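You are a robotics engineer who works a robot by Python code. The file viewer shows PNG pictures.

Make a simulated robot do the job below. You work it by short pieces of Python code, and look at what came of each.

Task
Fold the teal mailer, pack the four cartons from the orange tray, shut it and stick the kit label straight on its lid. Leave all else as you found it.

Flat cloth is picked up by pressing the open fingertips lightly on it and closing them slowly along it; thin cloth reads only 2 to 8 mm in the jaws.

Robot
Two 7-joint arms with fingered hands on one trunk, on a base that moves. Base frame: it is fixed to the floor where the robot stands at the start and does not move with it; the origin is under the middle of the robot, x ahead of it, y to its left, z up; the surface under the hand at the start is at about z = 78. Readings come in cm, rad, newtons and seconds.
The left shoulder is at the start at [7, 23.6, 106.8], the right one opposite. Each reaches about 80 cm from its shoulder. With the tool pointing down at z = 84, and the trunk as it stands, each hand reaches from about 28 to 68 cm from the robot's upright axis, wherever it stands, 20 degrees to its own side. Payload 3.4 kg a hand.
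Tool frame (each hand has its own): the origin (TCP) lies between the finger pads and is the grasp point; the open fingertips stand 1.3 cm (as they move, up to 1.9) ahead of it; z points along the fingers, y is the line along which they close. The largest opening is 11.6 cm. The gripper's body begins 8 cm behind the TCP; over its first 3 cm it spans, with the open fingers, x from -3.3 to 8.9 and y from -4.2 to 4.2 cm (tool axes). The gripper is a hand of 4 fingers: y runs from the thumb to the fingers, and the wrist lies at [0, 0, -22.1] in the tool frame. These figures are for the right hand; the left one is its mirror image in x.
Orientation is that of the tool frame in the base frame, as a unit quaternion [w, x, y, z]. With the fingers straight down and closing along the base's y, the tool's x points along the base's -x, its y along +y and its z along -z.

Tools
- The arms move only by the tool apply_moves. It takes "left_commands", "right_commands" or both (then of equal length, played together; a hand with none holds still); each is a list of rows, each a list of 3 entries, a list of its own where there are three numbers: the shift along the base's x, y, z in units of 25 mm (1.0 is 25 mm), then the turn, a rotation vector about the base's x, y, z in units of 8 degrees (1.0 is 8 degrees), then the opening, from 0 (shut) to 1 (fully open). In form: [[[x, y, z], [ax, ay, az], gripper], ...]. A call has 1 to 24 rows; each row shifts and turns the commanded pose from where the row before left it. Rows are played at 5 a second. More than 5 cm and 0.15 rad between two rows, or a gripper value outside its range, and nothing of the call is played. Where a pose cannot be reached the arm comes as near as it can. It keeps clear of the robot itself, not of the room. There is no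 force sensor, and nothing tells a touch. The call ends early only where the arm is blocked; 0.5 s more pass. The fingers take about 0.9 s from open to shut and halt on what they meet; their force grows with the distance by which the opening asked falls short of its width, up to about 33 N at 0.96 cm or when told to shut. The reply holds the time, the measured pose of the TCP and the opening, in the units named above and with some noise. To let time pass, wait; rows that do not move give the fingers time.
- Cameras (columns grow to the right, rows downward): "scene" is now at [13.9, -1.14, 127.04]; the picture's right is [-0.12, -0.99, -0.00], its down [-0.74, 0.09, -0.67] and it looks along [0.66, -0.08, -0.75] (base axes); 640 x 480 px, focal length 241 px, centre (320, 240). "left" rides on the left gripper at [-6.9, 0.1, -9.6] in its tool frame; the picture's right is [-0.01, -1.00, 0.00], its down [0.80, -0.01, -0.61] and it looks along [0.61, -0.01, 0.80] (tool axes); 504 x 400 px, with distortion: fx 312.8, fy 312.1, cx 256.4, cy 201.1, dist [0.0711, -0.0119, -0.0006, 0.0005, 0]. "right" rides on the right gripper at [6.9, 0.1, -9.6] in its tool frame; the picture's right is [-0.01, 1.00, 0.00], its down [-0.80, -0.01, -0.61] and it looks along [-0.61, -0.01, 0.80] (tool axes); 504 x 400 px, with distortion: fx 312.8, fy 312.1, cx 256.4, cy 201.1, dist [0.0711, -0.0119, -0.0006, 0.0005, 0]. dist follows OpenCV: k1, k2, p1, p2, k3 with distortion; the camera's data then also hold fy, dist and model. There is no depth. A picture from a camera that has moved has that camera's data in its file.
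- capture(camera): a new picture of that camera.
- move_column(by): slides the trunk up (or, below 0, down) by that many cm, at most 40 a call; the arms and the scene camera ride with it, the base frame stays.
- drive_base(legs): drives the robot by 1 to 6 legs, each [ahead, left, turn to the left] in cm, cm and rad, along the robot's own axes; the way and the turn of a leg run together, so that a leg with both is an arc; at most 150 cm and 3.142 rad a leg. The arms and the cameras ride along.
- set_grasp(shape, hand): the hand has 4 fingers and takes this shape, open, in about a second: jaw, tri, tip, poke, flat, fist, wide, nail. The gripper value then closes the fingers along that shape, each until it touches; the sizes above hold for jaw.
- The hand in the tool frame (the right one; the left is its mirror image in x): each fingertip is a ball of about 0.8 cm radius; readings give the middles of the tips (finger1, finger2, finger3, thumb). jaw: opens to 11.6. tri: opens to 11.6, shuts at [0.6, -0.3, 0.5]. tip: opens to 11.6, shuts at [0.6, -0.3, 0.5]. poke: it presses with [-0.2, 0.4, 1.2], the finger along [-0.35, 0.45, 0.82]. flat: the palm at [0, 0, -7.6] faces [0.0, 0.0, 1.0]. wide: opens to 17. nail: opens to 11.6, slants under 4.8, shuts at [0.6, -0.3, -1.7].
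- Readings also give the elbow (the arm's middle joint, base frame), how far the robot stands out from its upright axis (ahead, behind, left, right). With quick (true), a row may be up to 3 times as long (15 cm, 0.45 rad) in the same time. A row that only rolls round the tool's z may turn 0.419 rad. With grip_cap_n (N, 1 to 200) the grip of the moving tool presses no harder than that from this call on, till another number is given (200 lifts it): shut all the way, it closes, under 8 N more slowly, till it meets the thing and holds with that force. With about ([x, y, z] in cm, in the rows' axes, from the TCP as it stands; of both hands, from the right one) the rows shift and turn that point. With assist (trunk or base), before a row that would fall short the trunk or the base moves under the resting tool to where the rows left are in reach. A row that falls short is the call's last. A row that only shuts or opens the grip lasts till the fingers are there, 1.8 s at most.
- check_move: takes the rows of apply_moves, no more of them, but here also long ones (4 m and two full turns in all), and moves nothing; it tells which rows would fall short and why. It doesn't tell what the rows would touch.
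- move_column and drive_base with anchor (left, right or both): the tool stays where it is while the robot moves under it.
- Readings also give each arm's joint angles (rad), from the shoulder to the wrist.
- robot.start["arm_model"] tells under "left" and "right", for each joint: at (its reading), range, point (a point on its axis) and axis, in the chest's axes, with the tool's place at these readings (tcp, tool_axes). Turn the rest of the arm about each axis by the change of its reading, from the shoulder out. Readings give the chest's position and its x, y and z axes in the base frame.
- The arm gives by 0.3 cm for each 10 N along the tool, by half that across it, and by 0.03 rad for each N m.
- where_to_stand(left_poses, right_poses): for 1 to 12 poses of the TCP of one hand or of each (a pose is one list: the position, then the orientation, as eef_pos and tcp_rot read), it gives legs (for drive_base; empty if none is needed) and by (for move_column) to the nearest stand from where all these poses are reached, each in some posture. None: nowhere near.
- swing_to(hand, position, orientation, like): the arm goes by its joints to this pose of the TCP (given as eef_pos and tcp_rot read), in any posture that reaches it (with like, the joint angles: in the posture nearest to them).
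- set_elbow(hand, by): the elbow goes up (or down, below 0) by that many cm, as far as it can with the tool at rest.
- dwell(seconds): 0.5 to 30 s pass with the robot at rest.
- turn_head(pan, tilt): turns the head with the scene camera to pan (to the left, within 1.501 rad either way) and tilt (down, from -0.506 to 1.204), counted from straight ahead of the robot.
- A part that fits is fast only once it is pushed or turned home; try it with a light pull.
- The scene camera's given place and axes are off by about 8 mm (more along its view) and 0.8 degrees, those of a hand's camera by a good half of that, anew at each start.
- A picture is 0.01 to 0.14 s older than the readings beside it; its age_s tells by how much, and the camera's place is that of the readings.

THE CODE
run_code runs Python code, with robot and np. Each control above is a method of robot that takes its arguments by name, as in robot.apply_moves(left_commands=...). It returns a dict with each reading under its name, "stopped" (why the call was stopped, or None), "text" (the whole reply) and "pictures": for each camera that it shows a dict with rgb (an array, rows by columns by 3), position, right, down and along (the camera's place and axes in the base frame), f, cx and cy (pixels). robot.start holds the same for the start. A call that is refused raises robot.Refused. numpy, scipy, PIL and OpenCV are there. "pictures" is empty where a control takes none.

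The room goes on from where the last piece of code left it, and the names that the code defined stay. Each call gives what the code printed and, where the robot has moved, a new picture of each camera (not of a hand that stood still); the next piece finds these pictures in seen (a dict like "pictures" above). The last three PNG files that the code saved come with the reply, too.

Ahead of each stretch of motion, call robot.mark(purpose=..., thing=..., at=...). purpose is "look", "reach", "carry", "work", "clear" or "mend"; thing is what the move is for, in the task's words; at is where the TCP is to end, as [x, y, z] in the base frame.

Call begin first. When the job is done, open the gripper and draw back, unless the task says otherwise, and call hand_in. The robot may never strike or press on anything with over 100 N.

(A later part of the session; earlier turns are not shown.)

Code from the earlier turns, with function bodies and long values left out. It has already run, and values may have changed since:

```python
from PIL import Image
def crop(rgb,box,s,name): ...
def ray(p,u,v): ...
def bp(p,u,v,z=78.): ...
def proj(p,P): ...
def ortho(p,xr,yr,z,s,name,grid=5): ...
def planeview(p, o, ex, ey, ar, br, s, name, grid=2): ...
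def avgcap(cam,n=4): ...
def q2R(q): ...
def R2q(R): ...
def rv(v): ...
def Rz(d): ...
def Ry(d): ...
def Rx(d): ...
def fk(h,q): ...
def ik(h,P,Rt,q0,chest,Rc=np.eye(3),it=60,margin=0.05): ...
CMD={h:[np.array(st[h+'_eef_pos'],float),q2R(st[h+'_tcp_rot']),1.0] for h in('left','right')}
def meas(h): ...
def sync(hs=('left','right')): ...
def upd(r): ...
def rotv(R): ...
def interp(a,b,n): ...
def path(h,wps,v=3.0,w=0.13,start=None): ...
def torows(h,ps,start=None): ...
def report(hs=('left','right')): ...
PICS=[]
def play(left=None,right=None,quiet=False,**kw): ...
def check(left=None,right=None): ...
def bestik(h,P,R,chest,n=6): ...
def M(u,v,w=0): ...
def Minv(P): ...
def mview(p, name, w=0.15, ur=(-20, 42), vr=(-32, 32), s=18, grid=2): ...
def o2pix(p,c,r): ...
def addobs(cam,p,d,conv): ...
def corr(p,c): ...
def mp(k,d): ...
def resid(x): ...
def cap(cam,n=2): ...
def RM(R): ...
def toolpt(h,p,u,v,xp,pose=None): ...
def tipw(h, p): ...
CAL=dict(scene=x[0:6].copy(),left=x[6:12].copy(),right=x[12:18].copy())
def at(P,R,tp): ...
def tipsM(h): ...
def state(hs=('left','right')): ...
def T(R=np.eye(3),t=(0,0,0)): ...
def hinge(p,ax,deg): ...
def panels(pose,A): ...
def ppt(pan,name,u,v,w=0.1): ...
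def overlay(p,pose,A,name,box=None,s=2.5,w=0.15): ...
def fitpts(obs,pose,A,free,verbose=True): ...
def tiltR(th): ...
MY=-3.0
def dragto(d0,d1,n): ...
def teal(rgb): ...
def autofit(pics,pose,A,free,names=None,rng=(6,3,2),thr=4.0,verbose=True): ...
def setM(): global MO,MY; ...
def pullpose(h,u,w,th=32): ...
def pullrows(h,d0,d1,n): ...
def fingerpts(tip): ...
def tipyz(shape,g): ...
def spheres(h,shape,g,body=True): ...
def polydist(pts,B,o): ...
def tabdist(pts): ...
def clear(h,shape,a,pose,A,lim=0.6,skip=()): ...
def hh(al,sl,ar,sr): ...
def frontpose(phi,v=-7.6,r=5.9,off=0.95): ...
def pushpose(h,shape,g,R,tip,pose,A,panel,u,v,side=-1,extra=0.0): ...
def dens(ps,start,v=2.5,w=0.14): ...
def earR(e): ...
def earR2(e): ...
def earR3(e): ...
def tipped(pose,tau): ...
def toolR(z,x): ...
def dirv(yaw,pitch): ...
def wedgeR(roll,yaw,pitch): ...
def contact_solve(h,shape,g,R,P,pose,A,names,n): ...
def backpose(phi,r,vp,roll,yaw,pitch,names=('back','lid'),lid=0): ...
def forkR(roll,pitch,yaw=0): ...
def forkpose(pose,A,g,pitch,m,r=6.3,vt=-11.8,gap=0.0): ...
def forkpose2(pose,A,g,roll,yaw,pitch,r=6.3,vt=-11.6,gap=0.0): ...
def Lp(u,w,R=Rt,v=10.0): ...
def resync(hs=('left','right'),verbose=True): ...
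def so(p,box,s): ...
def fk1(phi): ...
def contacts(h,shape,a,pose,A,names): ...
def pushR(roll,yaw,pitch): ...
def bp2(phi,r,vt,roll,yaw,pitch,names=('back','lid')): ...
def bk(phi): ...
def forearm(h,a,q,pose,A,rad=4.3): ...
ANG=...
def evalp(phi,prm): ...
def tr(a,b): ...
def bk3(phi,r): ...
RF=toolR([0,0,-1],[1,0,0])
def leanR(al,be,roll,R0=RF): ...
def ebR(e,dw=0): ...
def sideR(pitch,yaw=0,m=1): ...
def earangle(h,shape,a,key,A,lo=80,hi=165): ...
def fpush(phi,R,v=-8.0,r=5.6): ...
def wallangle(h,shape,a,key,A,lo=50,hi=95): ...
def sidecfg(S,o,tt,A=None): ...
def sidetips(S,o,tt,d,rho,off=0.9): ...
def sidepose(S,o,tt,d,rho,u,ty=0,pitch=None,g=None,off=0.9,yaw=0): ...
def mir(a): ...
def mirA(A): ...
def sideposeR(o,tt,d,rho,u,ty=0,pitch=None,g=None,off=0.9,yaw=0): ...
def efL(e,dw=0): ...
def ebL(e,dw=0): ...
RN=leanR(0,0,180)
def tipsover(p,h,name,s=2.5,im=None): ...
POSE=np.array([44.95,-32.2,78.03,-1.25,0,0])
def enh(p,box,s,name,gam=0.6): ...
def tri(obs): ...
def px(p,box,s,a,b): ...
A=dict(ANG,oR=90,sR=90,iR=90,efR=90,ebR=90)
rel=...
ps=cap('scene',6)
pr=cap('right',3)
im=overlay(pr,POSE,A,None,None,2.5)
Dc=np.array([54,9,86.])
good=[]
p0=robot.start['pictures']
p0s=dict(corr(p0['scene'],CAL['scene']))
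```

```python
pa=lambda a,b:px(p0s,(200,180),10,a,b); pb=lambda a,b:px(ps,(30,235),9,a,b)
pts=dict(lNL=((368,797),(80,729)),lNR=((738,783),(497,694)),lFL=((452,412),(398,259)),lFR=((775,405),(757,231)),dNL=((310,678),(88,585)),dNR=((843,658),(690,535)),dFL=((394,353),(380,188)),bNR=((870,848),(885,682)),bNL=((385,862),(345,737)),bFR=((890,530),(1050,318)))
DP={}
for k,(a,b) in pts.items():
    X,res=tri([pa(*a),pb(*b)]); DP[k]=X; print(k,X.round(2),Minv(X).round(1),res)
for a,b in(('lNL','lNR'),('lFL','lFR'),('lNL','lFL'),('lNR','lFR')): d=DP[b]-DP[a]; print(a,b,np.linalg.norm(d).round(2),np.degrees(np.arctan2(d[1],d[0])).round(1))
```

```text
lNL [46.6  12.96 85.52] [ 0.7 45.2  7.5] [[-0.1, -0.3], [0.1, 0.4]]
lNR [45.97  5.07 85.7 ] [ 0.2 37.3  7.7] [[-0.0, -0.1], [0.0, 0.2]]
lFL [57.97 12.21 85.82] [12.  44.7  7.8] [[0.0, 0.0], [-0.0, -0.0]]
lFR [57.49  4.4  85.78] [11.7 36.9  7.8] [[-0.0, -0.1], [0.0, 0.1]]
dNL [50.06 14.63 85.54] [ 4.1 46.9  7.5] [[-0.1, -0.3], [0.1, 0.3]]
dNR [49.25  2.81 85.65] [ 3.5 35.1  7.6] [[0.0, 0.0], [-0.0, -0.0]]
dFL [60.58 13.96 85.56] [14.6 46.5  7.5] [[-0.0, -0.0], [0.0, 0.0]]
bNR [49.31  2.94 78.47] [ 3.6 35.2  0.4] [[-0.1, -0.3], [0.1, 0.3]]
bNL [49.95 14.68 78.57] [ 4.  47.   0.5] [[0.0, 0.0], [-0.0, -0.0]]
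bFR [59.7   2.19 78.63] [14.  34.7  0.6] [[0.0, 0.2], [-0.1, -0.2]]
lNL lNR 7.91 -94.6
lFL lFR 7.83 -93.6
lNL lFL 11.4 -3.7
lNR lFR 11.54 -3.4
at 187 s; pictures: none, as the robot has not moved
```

```python
DO=np.array([46.1,3.0,78.0]); DYAW=-3.7
def dispdist(W):
    q=(W-DO)@Rz(DYAW); lo=np.array([-0.3,-0.2,0]); hi=np.array([14.3,12.0,7.8])
    return np.linalg.norm(np.maximum(0,np.maximum(lo-q,q-hi)),axis=1)
def dclear(h,a,shape='jaw'):
    c,r,lab=spheres(h,shape,a[2]); d=dispdist(a[0]+c@a[1].T)-r; return round(float(d.min()),1),lab[d.argmin()]
def sideposeR(o,tt,d,rho,u,kap=0,pitch=None,g=None,off=0.9,yaw=0):
    U,L=sidetips('R',o,tt,d,rho,off); dv=(U-L)
    p=np.degrees(np.arctan2(dv[1],dv[2])) if pitch is None else pitch
    gg=(np.hypot(dv[1],dv[2])-1.6)/11.6 if g is None else g
    th=np.radians(o+tt); ax=Rz(MY)@np.array([0,-np.cos(th),np.sin(th)])
    R=rv(ax*np.radians(kap))@sideR(p,yaw); y=11.6*gg/2+0.8
    return [at(M(u,U[1],U[2]),R,[-1.9,y,0.5]),R,gg]
SKL=[ # o tt d rho u kap pitch g off yaw
 (0,0,4.6,4.5,-4.9,0,8,1.0,0.9,10),(9,4,4.7,4.5,-4.9,0,8,1.0,0.9,10),(20,7,4.8,4.5,-4.9,2,9,0.95,0.9,9),(32,9,4.9,4.5,-4.9,5,11,0.88,0.9,7),(44,10,5,4.5,-4.9,9,15,0.8,0.9,4),(55,11,5.1,4.5,-4.8,12,20,0.74,0.9,1),
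 (65,12,5.3,4.5,-3.2,13,23,0.7,0.9,0),(74,14,5.4,4.5,-1.0,11,24,0.7,0.9,0),(82,19,5.5,4.5,1.0,5,24,0.7,0.9,0),(88,30,5.6,4.5,1.9,0,26,0.7,0.9,0),
 (90,46,5.6,4.5,1.9),(90.5,60,5.5,4.5,1.9),(90.5,75,5.4,4.5,1.9),(90,90,5.3,4.5,1.9),(90,105,5.2,4.4,1.9),(90,120,5.1,4.2,1.9),(90,135,5,4.0,1.9),(90,150,5,3.6,1.9)]
ANG.update(front=82,back=82,efL=82,ebL=85)
HRm=[M(1.2,-3.5,1.35),RN,1.0]
SPL=[mir(sideposeR(*k)) for k in SKL]
for k,a in zip(SKL,SPL):
    A=sidecfg('L',*k[:2]); near=a[0]+a[1]@[-1.9,5.8*a[2]+.8,0.5]; B=panels(POSE,A)['iL'][0]
    print(k[:2],Minv(a[0]).round(1),round(a[2],2),clear('left','jaw',a,POSE,A,0.8,skip=('efL','ebL')),dclear('left',a),hh(a,'jaw',HRm,'jaw')[0],((near-B[:3,3])@B[:3,:3]).round(1)[[0,2]],clear('right','jaw',HRm,POSE,A,1.5,skip=('base','iR','sR')).get('iL'))
L5=[mir(a) for a in [[M(0.1,-11.95,1.45),RN,0.12],[M(0.1,-12.2,3.0),RN,0.28],[M(0,-12.6,6.5),RN,0.32],[M(-0.5,-13.6,10.0),leanR(6,0,180),0.35],[M(-4,-19,10.4),leanR(24,0,180),0.4],[M(-9.5,-23.5,5.5),leanR(46,0,180),0.55],[M(-11.8,-25,-1),sideR(26,0),0.8],[M(-12,-25.8,-7.5),sideR(10,4),1.0]]]+[[SPL[0][0]+[0,0,-1.1],SPL[0][1],1.0]]
L5d=dens(L5,CMD['left'],v=3.3,w=0.145)
for a in L5d: print(Minv(a[0]).round(1),clear('left','jaw',a,POSE,ANG,1.0),dclear('left',a))
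R5=[[M(0,-11.5,7.2),RN,0.33],[M(0.2,-11,10.2),RN,0.33],[M(0.7,-6.5,10.6),RN,0.4],[M(1.1,-4,8.0),RN,0.6],[M(1.2,-3.4,4.5),RN,0.95],[M(1.2,-3.4,2.4),RN,1.0]]
R5d=dens(R5,CMD['right'],v=2.6)
for a in R5d: print(Minv(a[0]).round(1),clear('right','jaw',a,POSE,ANG,1.0))
check(left=L5d+SPL,right=R5d)
```

```text
(0, 0) [-7.  26.3 -7.3] 1.0 {'iL': (-0.01, 'f++_0')} (6.1, 'palm') 21.0 [-8.6 -0.8] None
(9, 4) [-7.  26.4 -4.8] 1.0 {'iL': (-0.01, 'f++_0')} (5.0, 'box') 21.0 [-8.6 -0.7] None
(20, 7) [-6.8 26.  -1.7] 0.95 {'iL': (-0.01, 'f++_0')} (3.4, 'box') 20.8 [-8.7 -0.7] None
(32, 9) [-6.5 25.1  1.4] 0.88 {'iL': (-0.01, 'f++_0')} (2.5, 'box') 20.0 [-8.7 -0.8] None
(44, 10) [-6.2 23.8  4.4] 0.8 {'iL': (-0.01, 'f++_0')} (1.1, 'wrist') 18.7 [-8.7 -1.2] None
(55, 11) [-5.9 22.3  6.8] 0.74 {'iL': (-0.01, 'f++_0')} (1.2, 'palm') 17.2 [-8.5 -1.5] None
(65, 12) [-4.3 20.4  8.6] 0.7 {'iL': (-0.01, 'f++_0')} (3.1, 'palm') 15.4 [-6.9 -1.7] None
(74, 14) [-2.4 18.2  9.5] 0.7 {'iL': (-0.01, 'f++_0')} (5.2, 'palm') 13.7 [-4.7 -1.5] None
(82, 19) [-0.8 15.6 10. ] 0.7 {'iL': (-0.01, 'f++_0')} (5.9, 'wrist') 11.5 [-2.8 -1.1] None
(88, 30) [ 0.  12.9  9.9] 0.7 {'iL': (-0.01, 'f++_0')} (6.8, 'wrist') 8.8 [-1.9 -0.8] None
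(90, 46) [ 0.  11.1  9.1] 0.7 {'oL': (-0.01, 'f--_0'), 'iL': (-0.01, 'f++_0')} (7.3, 'wrist') 6.8 [-1.9 -0.8] None
(90.5, 60) [ 0.  10.5  8.7] 0.67 {'oL': (-0.01, 'f--_0'), 'iL': (-0.01, 'f++_0')} (10.5, 'wrist') 5.8 [-1.9 -0.8] None
(90.5, 75) [-0.  10.1  8.1] 0.63 {'oL': (-0.01, 'f--_0'), 'iL': (-0.01, 'f++_0')} (13.5, 'wrist') 4.8 [-1.9 -0.8] None
(90, 90) [0.  9.9 7.4] 0.58 {'oL': (-0.01, 'f--_0'), 'iL': (-0.01, 'f++_0')} (16.2, 'wrist') 3.7 [-1.9 -0.8] None
(90, 105) [-0.   9.8  6.7] 0.52 {'oL': (-0.01, 'f--_0'), 'iL': (-0.01, 'f++_0')} (17.3, 'f+-_5') 2.9 [-1.9 -0.8] (0.99, 'f-+_5')
(90, 120) [0.  9.9 5.9] 0.45 {'oL': (-0.01, 'f--_0'), 'iL': (-0.01, 'f++_0')} (17.6, 'f+-_5') 2.8 [-1.9 -0.8] (1.39, 'f-+_3')
(90, 135) [ 0.  10.2  5.2] 0.37 {'oL': (-0.01, 'f--_0'), 'iL': (-0.01, 'f++_0')} (17.9, 'f+-_5') 3.1 [-1.9 -0.8] None
(90, 150) [ 0.  10.6  4.5] 0.29 {'oL': (-0.01, 'f--_0'), 'iL': (-0.01, 'f++_0')} (18.1, 'f+-_5') 3.1 [-1.9 -0.8] None
[ 0.1 12.   1.5] {'base': (-0.06, 'f++_0'), 'efL': (-0.09, 'f--_0'), 'ebL': (0.22, 'f+-_0'), 'oL': (-0.06, 'f--_0'), 'table': (0.13, 'f++_0')} (17.7, 'f+-_5')
[ 0.1 12.2  3. ] {} (16.9, 'f+-_5')
[ 0.1 12.4  4.8] {} (16.7, 'f+-_5')
[ 0.  12.6  6.5] {} (16.6, 'f+-_5')
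[-0.2 13.1  8.2] {} (16.2, 'f+-_5')
[-0.5 13.6 10. ] {} (15.9, 'f+-_5')
[-1.7 15.4 10.1] {} (13.8, 'f+-_5')
[-2.8 17.2 10.3] {} (11.7, 'f+-_5')
[-4.  19.  10.4] {} (9.8, 'f+-_5')
[-5.8 20.5  8.8] {} (8.0, 'f+-_5')
[-7.7 22.   7.1] {} (7.4, 'f+-_6')
[-9.5 23.5  5.5] {} (7.1, 'palm')
[-10.3  24.    3.3] {'iL': (0.31, 'f+-_1')} (6.2, 'box')
[-11.   24.5   1.2] {} (6.3, 'box')
[-11.8  25.   -1. ] {} (7.0, 'box')
[-11.9  25.4  -4.2] {} (7.5, 'box')
[-12.   25.8  -7.5] {} (9.3, 'wrist')
[-9.5 26.1 -7.9] {'iL': (0.7, 'f++_0')} (8.1, 'palm')
[-7.  26.3 -8.4] {} (6.5, 'f++_7')
[ -0.  -11.4   5.7] {}
[  0.  -11.5   7.2] {}
[  0.1 -11.2   8.7] {'oR': (0.81, 'f--_0'), 'sR': (0.81, 'f--_0')}
[  0.2 -11.   10.2] {}
[ 0.5 -8.8 10.4] {'sR': (0.97, 'f--_0'), 'iR': (0.97, 'f--_0')}
[ 0.7 -6.5 10.6] {}
[ 0.9 -5.3  9.3] {}
[ 1.1 -4.   8. ] {}
[ 1.1 -3.7  6.2] {}
[ 1.2 -3.4  4.5] {'iR': (0.63, 'f+-_0')}
[ 1.2 -3.4  2.4] {'base': (0.89, 'f++_0'), 'iR': (0.22, 'f+-_0')}
left 37 rows: every row is in reach
left fingertips at the last pose, as now bent (base frame): [[43.2, -21.8, 82.4], [47.0, -22.2, 82.3], [47.0, -21.0, 82.1], [43.3, -21.0, 82.3]]
right 11 rows: every row is in reach
right fingertips at the last pose, as now bent (base frame): [[44.2, -33.0, 79.8], [48.0, -33.1, 79.9], [47.9, -38.4, 79.8], [44.2, -38.4, 79.8]]
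at 187 s; pictures: scene
```

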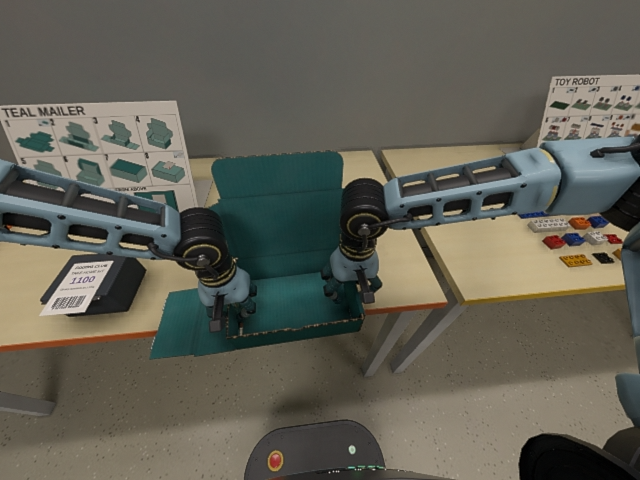

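```python
SKL[3]=(32,9,4.9,4.5,-5.0,4,14,0.88,0.9,10); SKL[4]=(44,10,5,4.5,-5.1,9,21,0.8,0.9,8); SKL[5]=(55,11,5.1,4.5,-4.9,15,26,0.74,0.9,4); SKL[6]=(65,12,5.3,4.5,-3.2,15,26,0.7,0.9,1); SKL[7]=(74,14,5.4,4.5,-1.0,11,26,0.7,0.9,0); SKL[8]=(82,19,5.5,4.5,1.0,5,26,0.7,0.9,0)
SPL=[mir(sideposeR(*k)) for k in SKL]
for k,a in list(zip(SKL,SPL))[2:10]:
    A=sidecfg('L',*k[:2]); near=a[0]+a[1]@[-1.9,5.8*a[2]+.8,0.5]; B=panels(POSE,A)['iL'][0]
    print(k[:2],Minv(a[0]).round(1),clear('left','jaw',a,POSE,A,0.8,skip=('efL','ebL')),dclear('left',a),((near-B[:3,3])@B[:3,:3]).round(1)[[0,2]])
L5[5]=mir([M(-10.4,-23.5,5.8),leanR(46,0,180),0.55]); L5[6]=mir([M(-12.3,-25,-1),sideR(26,0),0.8])
L5d=dens(L5,CMD['left'],v=3.3,w=0.145)
print([clear('left','jaw',a,POSE,ANG,0.9) for a in L5d[8:]])
R5[-2]=[M(1.2,-3.2,4.5),RN,0.93]; R5[-1]=[M(1.2,-3.2,2.4),RN,1.0]
R5d=dens(R5,CMD['right'],v=2.3)
robot.mark(purpose='reach',thing='teal mailer base (right hand holds it) and left side panel',at=L5d[-1][0].round(1).tolist())
play(left=L5d,right=R5d); state()
ps=cap('scene',4); pl=cap('left',2); pr=cap('right',2)
po,A=autofit([ps],POSE,ANG,['x','y','yaw','back'],names=('iL','oL','sL','tuck','dL','dR','lid'),rng=(8,6,3,2))
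overlay(ps,po,A,'s.png',(140,130,420,400),4)
overlay(pr,po,A,'r.png',None,2);
```

```text
(20, 7) [-6.8 26.  -1.7] {'iL': (-0.01, 'f++_0')} (3.4, 'box') [-8.7 -0.7]
(32, 9) [-6.8 25.3  1.5] {'iL': (-0.01, 'f++_0')} (3.3, 'box') [-8.8 -0.6]
(44, 10) [-6.6 24.2  4.6] {'iL': (-0.01, 'f++_0')} (2.4, 'box') [-8.9 -1. ]
(55, 11) [-5.9 22.7  7. ] {'iL': (-0.01, 'f++_0')} (1.9, 'palm') [-8.6 -1.5]
(65, 12) [-4.2 20.6  8.7] {'iL': (-0.01, 'f++_0')} (3.5, 'palm') [-6.9 -1.7]
(74, 14) [-2.3 18.3  9.6] {'iL': (-0.01, 'f++_0')} (5.4, 'palm') [-4.7 -1.5]
(82, 19) [-0.7 15.7 10.1] {'iL': (-0.01, 'f++_0')} (6.7, 'wrist') [-2.8 -1.1]
(88, 30) [ 0.  12.9  9.9] {'iL': (-0.01, 'f++_0')} (6.8, 'wrist') [-1.9 -0.8]
[{}, {}, {}, {}, {}, {}, {}, {}, {}, {'iL': (0.7, 'f++_0')}, {}]
t 192.4
left pos [38.61 -5.67 69.7 ] err [0.1  0.04 0.04] rot err deg [-0.3 -0.1 -0.3] w 11.59 q [1.066, 1.321, -2.257, 1.499, 0.307, 1.244, 0.354] elb [23.79, 17.41, 100.95]
right pos [ 46.13 -35.75  80.2 ] err [ 0.05 -0.32 -0.23] rot err deg [-0.2 -0.1  0.3] w 11.59 q [1.848, 0.328, -1.984, 1.861, -1.401, 1.197, 2.969] elb [37.74, -63.04, 112.97]
left tcpM [-6.92 26.39 -8.33] tips tool [[-1.88, 6.62, 0.52], [1.83, 6.53, 0.47], [1.87, -6.58, 0.46], [-1.92, -6.58, 0.52]] 
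   tipsM [[-8.54, 24.68, -1.84], [-4.9, 25.37, -1.92], [-5.14, 27.12, -14.91], [-8.86, 26.43, -14.92]]
right tcpM [ 1.26 -3.52  2.17] tips tool [[1.99, 6.56, 0.52], [-1.8, 6.64, 0.52], [-1.85, -6.63, 0.55], [1.84, -6.61, 0.49]] 
   tipsM [[-0.78, 3.02, 1.62], [3.01, 3.13, 1.63], [3.16, -10.14, 1.65], [-0.53, -10.15, 1.7]]
92 pts {'x': (45.13, 0.15), 'y': (-32.35, 0.1), 'yaw': (-1.97, 0.39), 'back': (83.9, 0.39)} med 0.24
at 192 s; pictures: scene, right, left, s.png, r.png
```

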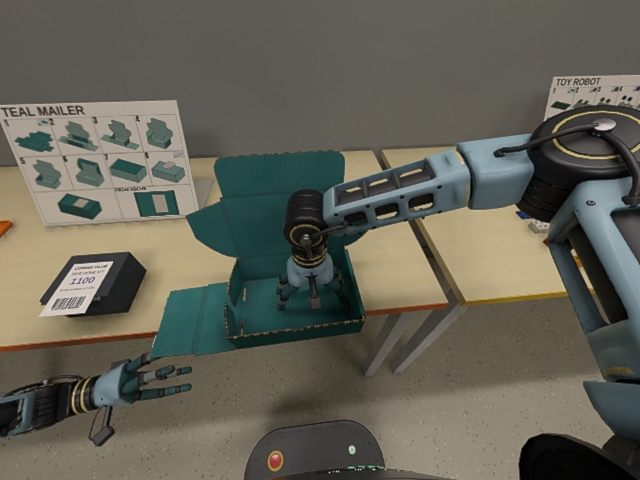

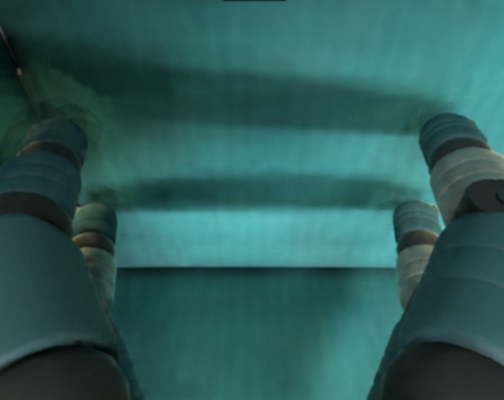

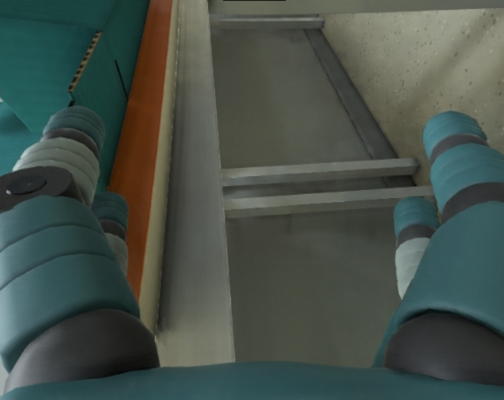

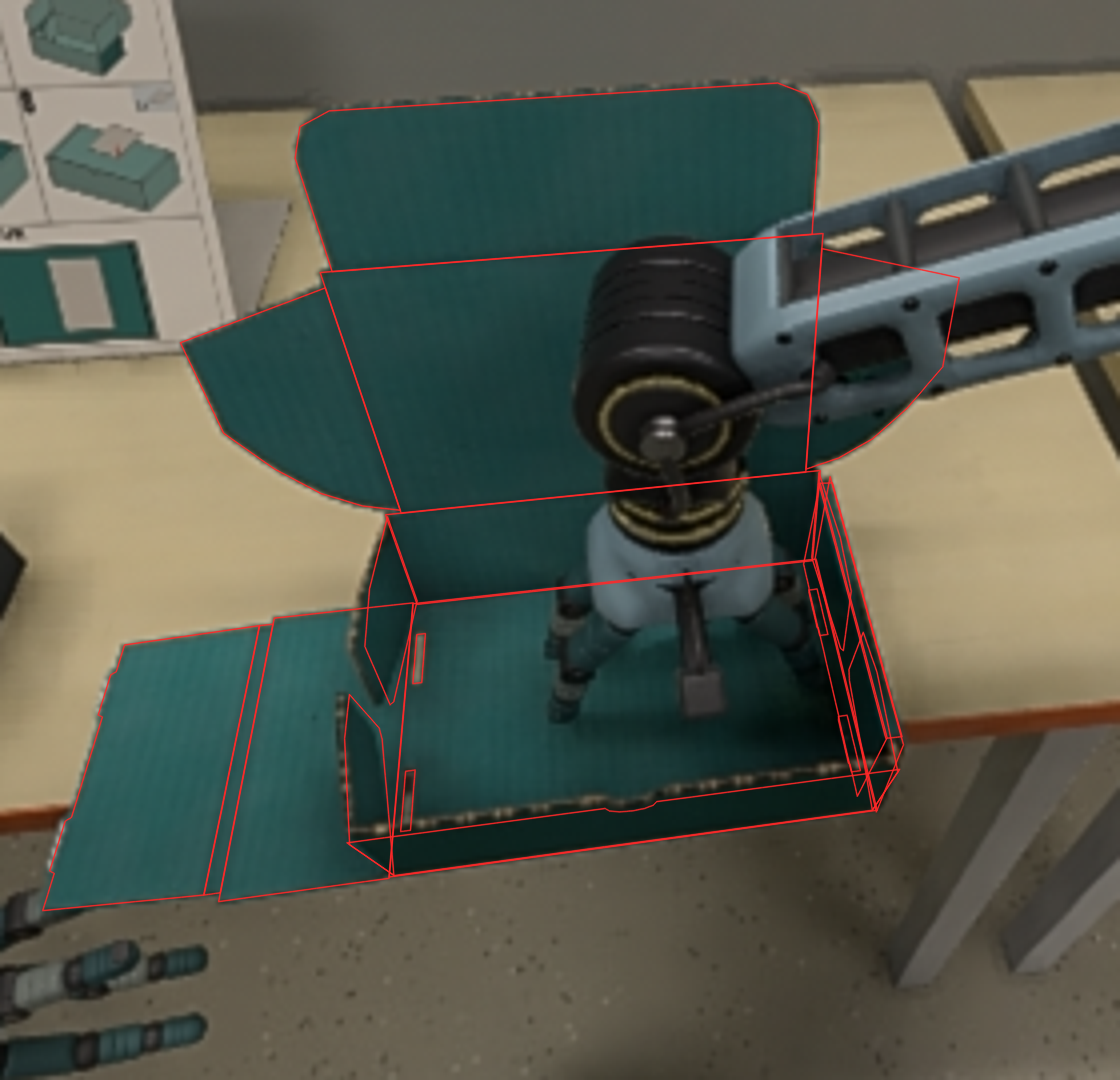

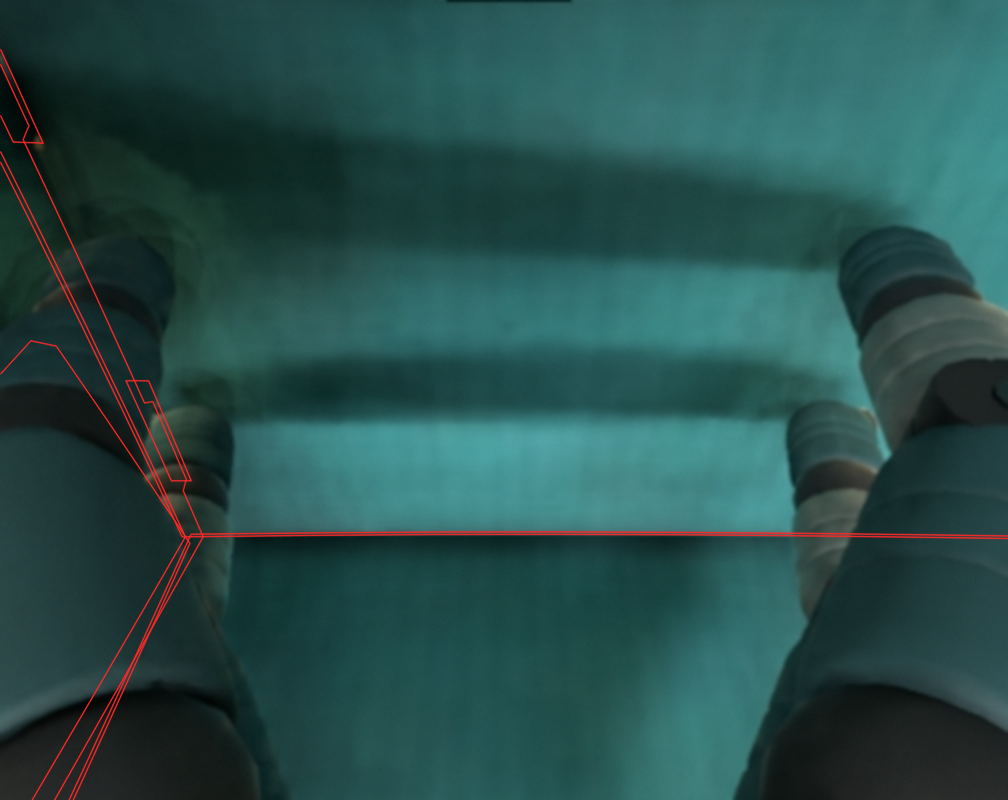

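```python
POSE=np.array([45.08,-32.33,78.03,-1.85,0,0]); setM(); ANG.update(front=85,back=84,efL=80,ebL=79)
SPL=[mir(sideposeR(*k)) for k in SKL]
robot.mark(purpose='work',thing='teal mailer left side wall',at=SPL[5][0].round(1).tolist())
Rb=path('right',[(M(1.2,-3.1,0.45),RM(Rz(180)@RF),None,0.7)])
play(left=[CMD['left']]*2+dens(SPL[:6],CMD['left'],v=2.0,w=0.12),right=Rb); state()
ps=cap('scene',4); pl=cap('left',2); pr=cap('right',2)
A=sidecfg('L',55,11)
po,A=autofit([ps],POSE,A,['x','y','yaw','back'],names=('tuck','dL','dR','lid','oR','front'),rng=(6,3,2))
overlay(ps,POSE,A,'s.png',(120,130,400,400),4)
overlay(pl,POSE,A,'l.png',None,2);
```

```text
t 196.5
left pos [39.77 -9.43 84.94] err [-0.2  -0.02 -0.07] rot err deg [ 0.2  0.  -0.2] w 8.6 q [1.344, 1.689, -1.758, 2.037, -0.524, 1.161, 1.218] elb [16.33, 19.44, 106.49]
right pos [ 46.06 -35.51  79.33] err [-0.12 -0.04  0.85] rot err deg [-0.2 -0.2  0.2] w 11.59 q [1.827, 0.316, -1.997, 1.841, -1.417, 1.182, 2.978] elb [38.01, -62.53, 112.33]
left tcpM [-6.05 22.72  6.91] tips tool [[-1.9, 5.14, 0.54], [1.82, 4.92, 0.68], [1.9, -5.11, 0.53], [-1.86, -5.1, 0.51]] 
   tipsM [[-8.84, 20.39, 11.05], [-5.17, 19.71, 11.18], [-3.38, 24.08, 2.33], [-7.06, 24.75, 1.95]]
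right tcpM [ 1.08 -3.15  1.3 ] tips tool [[1.88, 6.64, 0.36], [-1.89, 6.72, 0.43], [-1.85, -6.55, 0.41], [1.84, -6.61, 0.49]] 
   tipsM [[-0.82, 3.48, 0.91], [2.95, 3.58, 0.85], [2.96, -9.69, 0.92], [-0.73, -9.77, 0.83]]
57 pts {'x': (45.01, 0.27), 'y': (-32.27, 0.08), 'yaw': (-2.29, 0.34), 'back': (83.5, 0.71)} med 0.24
at 197 s; pictures: scene, right, left, s.png, l.png
```

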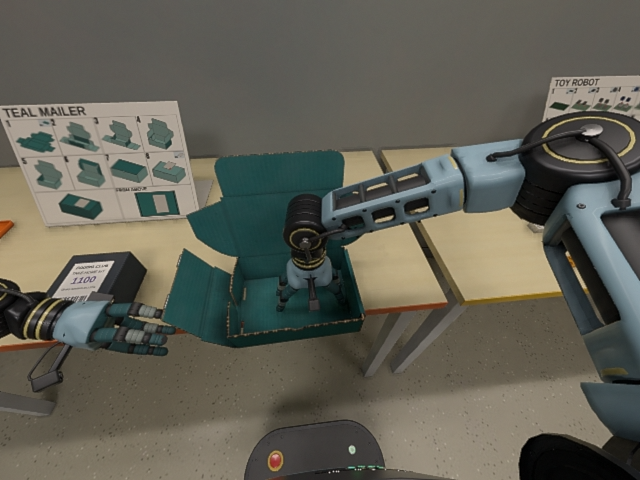

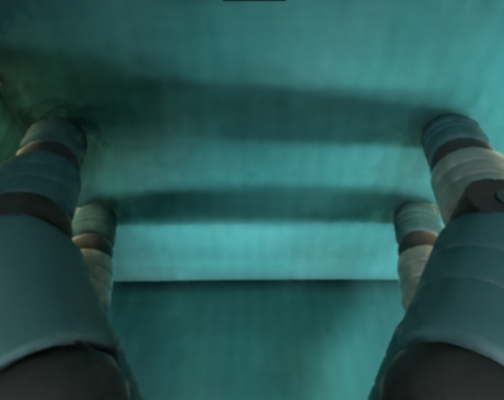

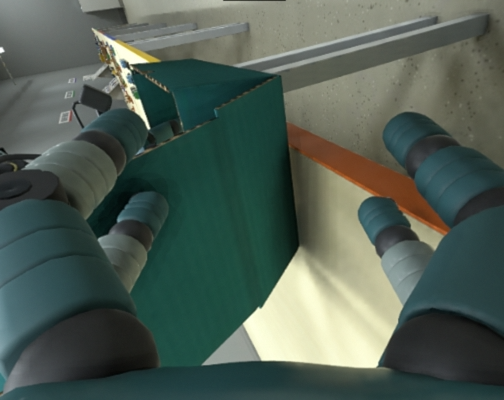

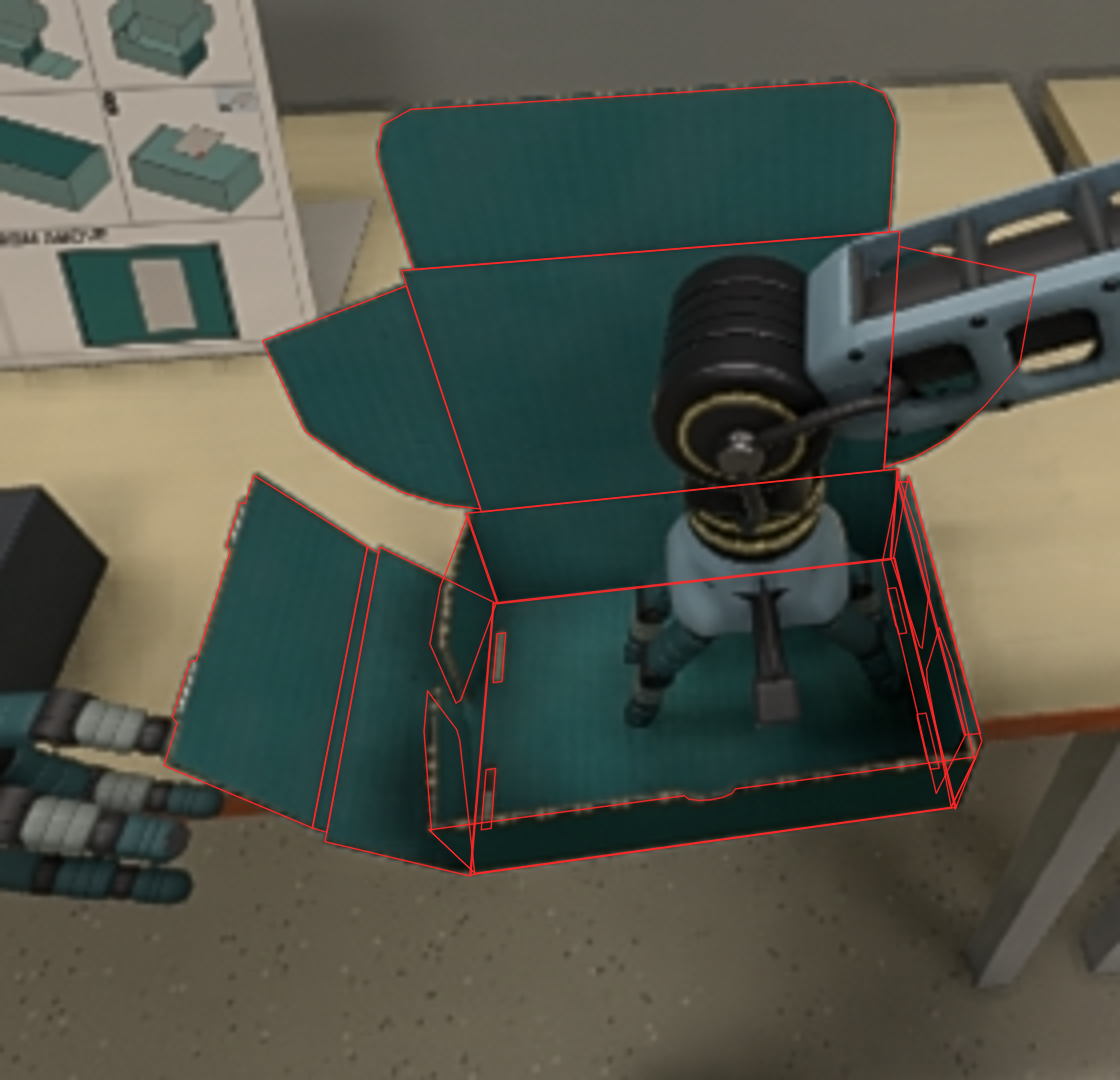

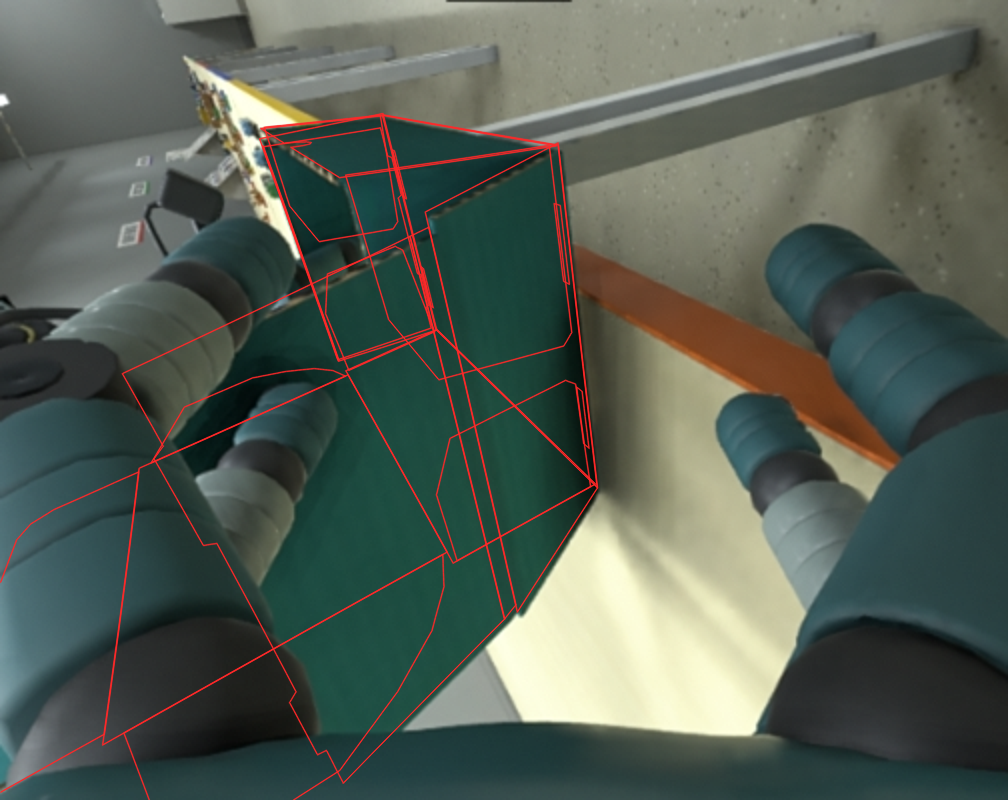

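```python
robot.mark(purpose='work',thing='teal mailer left side wall',at=SPL[11][0].round(1).tolist())
play(left=dens(SPL[6:12],CMD['left'],v=1.7,w=0.12)); report(('right',)); state(('left',))
ps=cap('scene',4); pl=cap('left',2); pr=cap('right',2)
A=dict(sidecfg('L',90.5,60),efL=90,ebL=90)
po,A=autofit([ps],POSE,A,['x','y','yaw','back'],names=('tuck','dL','dR','lid','oR','front'),rng=(6,3,2))
overlay(ps,POSE,A,'s.png',(120,130,400,400),4)
overlay(pl,POSE,A,'l.png',None,2);
```

```text
t 199.6
left pos [ 45.5  -21.75  86.6 ] err [ 0.08  0.1  -0.09] rot err deg [-0.1 -0.4 -0.1] w 7.96 q [1.457, 1.354, -1.689, 2.18, -0.908, 0.787, 2.025] elb [25.41, 17.5, 105.58]
right pos [ 46.07 -35.49  79.33] err [-0.11 -0.02  0.85] rot err deg [-0.  -0.3  0.2] w 11.48 q [1.827, 0.318, -1.997, 1.845, -1.421, 1.178, 2.981] elb [37.78, -62.75, 112.64]
left tcpM [ 0.08 10.59  8.57] tips tool [[-1.94, 4.89, 0.37], [1.93, 4.92, 0.36], [1.9, -4.8, 0.38], [-1.93, -4.75, 0.44]] 
   tipsM [[-1.89, 7.36, 12.25], [1.98, 7.34, 12.3], [2.01, 13.16, 4.51], [-1.82, 13.09, 4.49]]
56 pts {'x': (45.14, 0.33), 'y': (-32.26, 0.07), 'yaw': (-2.33, 0.36), 'back': (83.79, 0.85)} med 0.25
at 200 s; pictures: scene, left, s.png, l.png
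```

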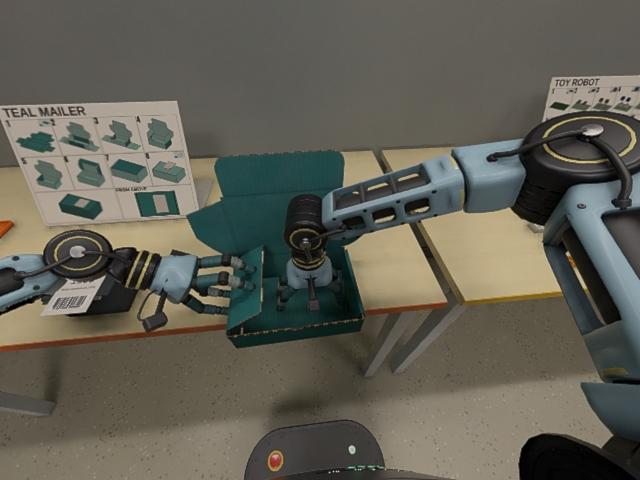

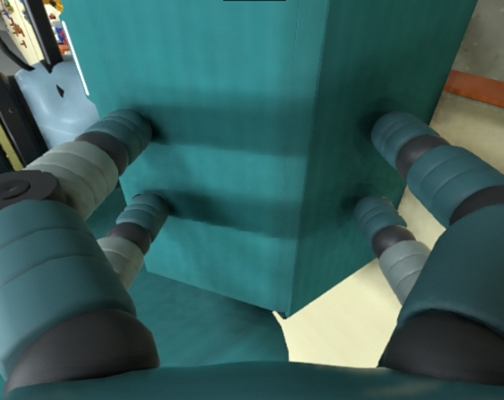

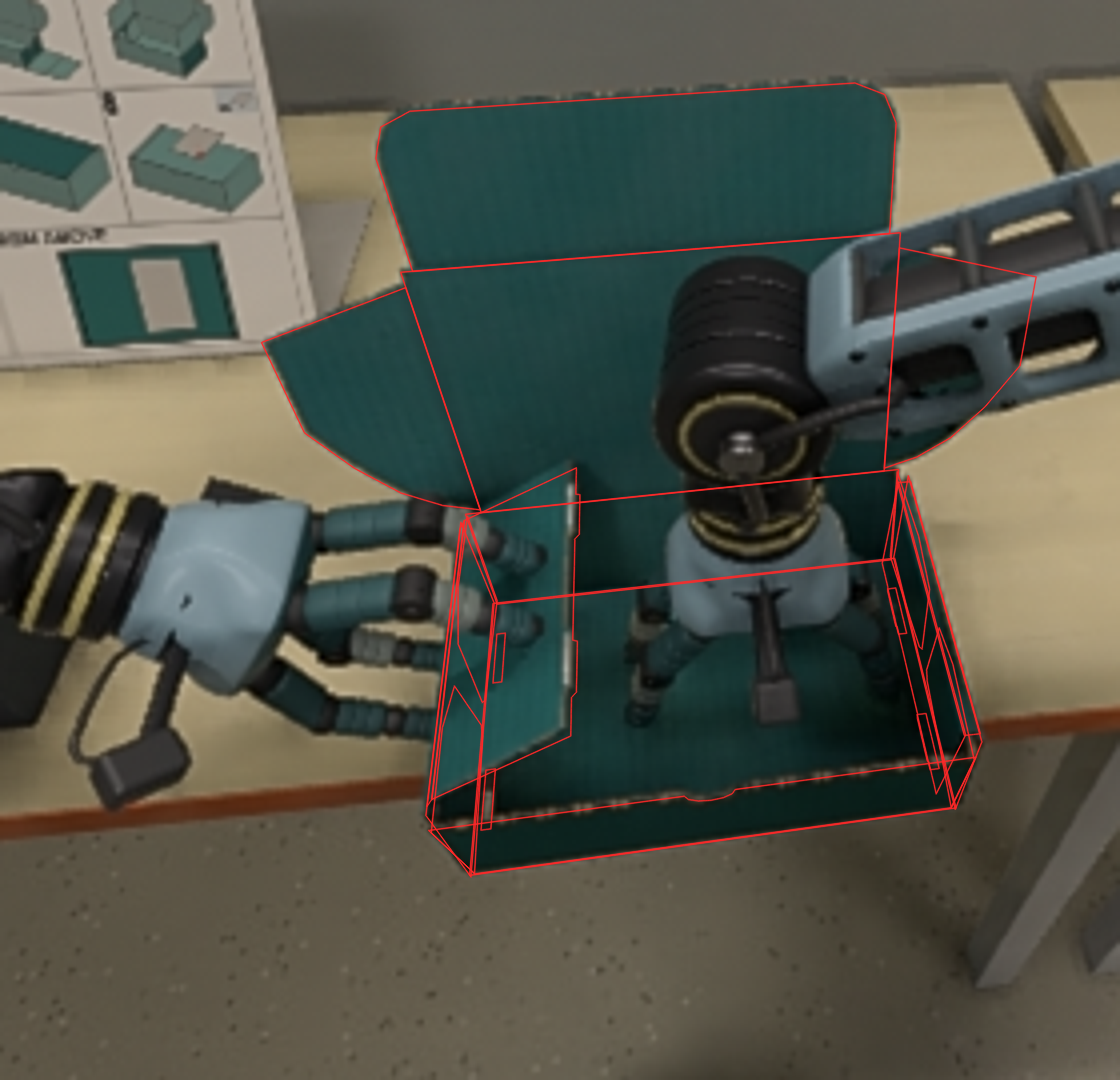

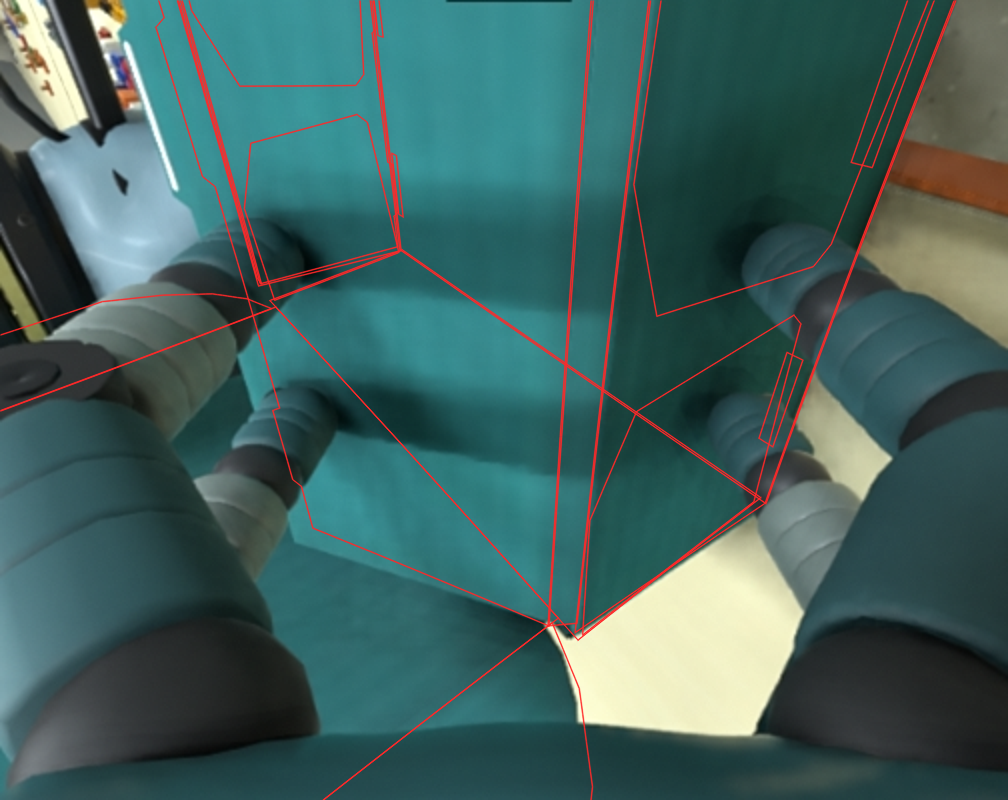

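```python
pinL=mir([M(0,-11.55,3.3),sideR(90),0.0])
robot.mark(purpose='work',thing='teal mailer left side wall',at=pinL[0].round(1).tolist())
Lq=dens(SPL[12:],CMD['left'],v=1.0,w=0.1)+[mir([M(0,-11.0,4.0),sideR(86),0.19]),mir([M(0,-11.35,3.6),sideR(89),0.1]),[pinL[0],pinL[1],0.04],pinL,pinL]
play(left=Lq); report(('right',)); state(('left',))
ps=cap('scene',6); pl=cap('left',3); pr=cap('right',2)
enh(ps,(205,250,285,350),10,'s.png',0.5)
A=dict(ANG,oL=90,sL=90,iL=90,efL=90,ebL=90)
im=overlay(pl,POSE,A,None,None,2.5); tipsover(pl,'left','l.png',2.5,im)
```

```text
t 203.6
left pos [ 45.41 -21.2   81.79] err [-0.04 -0.41  0.46] rot err deg [-0.2  0.2 -0.1] w 2.63 q [1.756, 0.77, -1.866, 2.126, -1.539, 1.356, 2.932] elb [37.49, 7.34, 110.1]
right pos [ 46.05 -35.54  79.34] err [-0.13 -0.07  0.86] rot err deg [-0.1 -0.2  0.1] w 11.57 q [1.826, 0.311, -1.997, 1.838, -1.417, 1.182, 2.983] elb [37.89, -62.49, 112.87]
left tcpM [-0.03 11.13  3.76] tips tool [[-1.91, 1.35, 0.11], [1.98, 1.42, 0.15], [1.91, -1.72, 0.17], [-1.86, -1.67, 0.23]] 
   tipsM [[-1.94, 9.79, 3.66], [1.95, 9.71, 3.61], [1.88, 12.85, 3.58], [-1.89, 12.81, 3.53]]
at 204 s; pictures: scene, left, s.png, l.png
```

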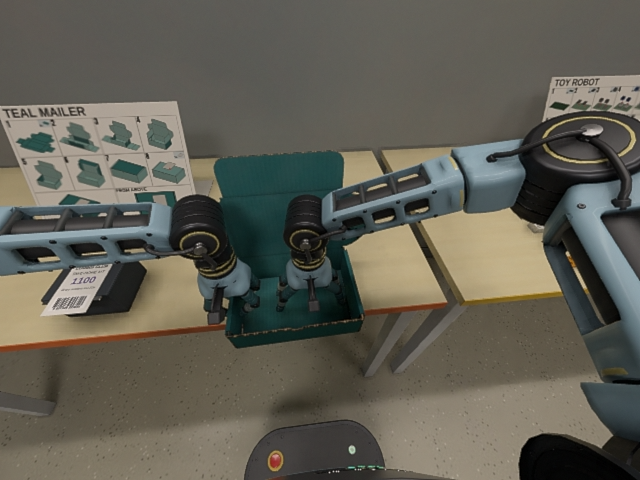

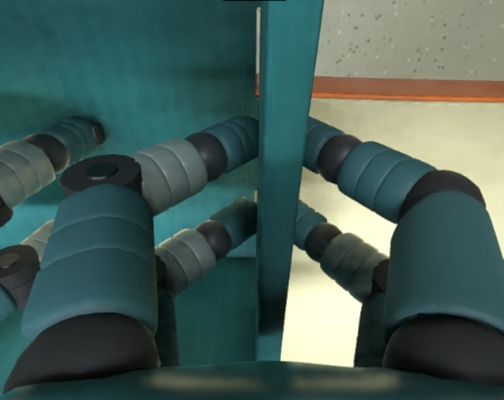

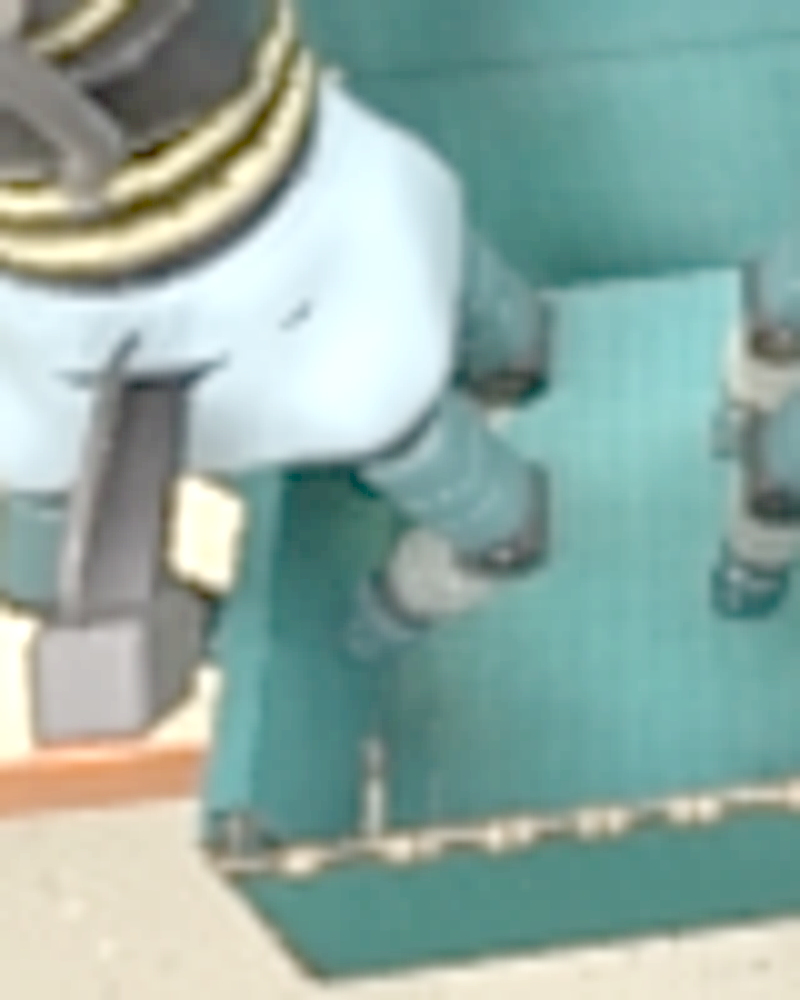

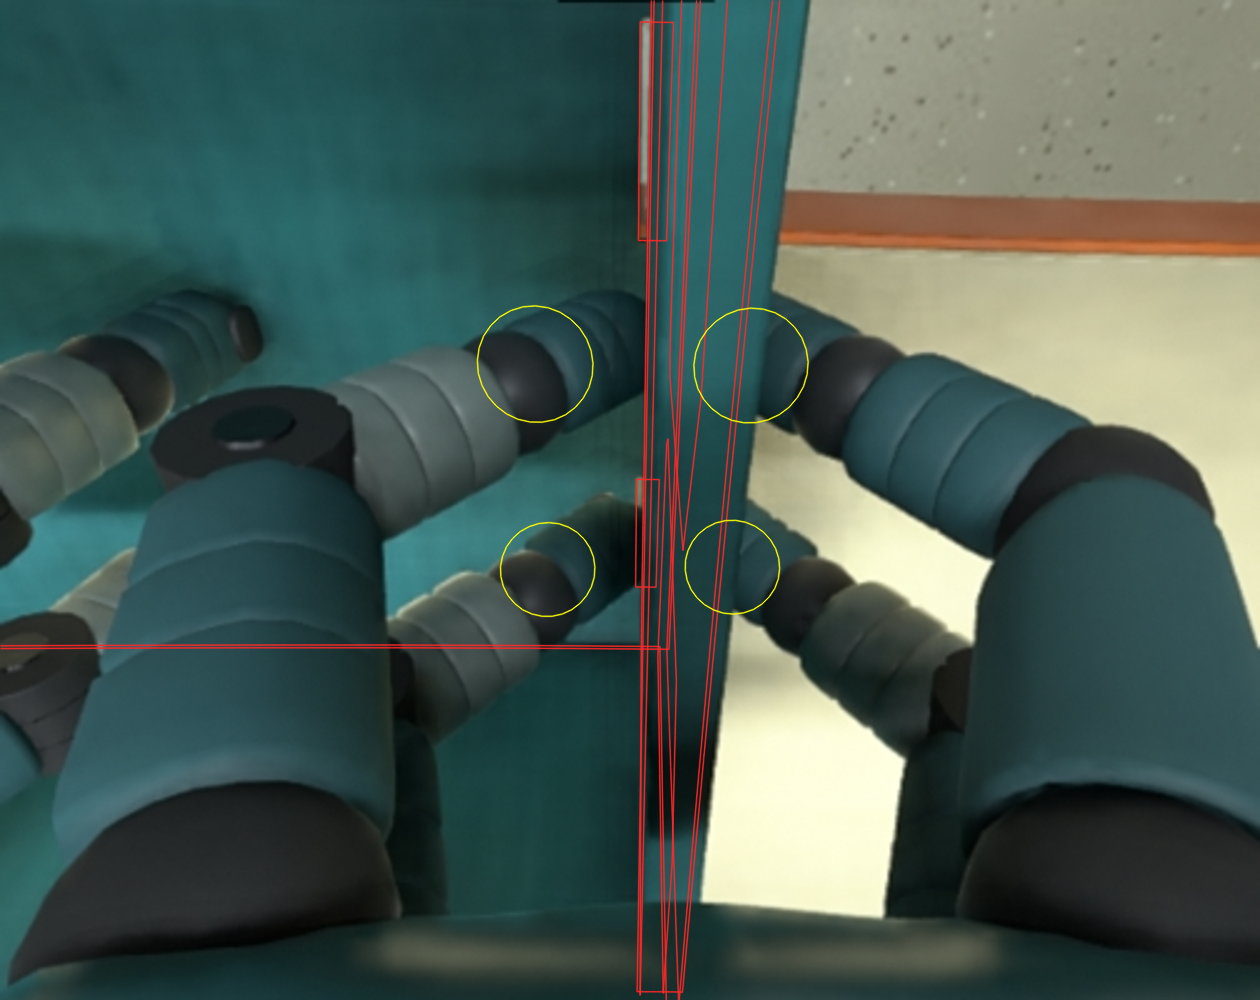

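```python
ortho(p0s,(38,112),(-15,95),78.03,10,'o.png',5)
Image.fromarray(p0s['rgb']).crop((0,60,340,340)).resize((1360,1120),Image.BICUBIC).save('a.png')
```

```text
at 204 s; pictures: o.png, a.png
```

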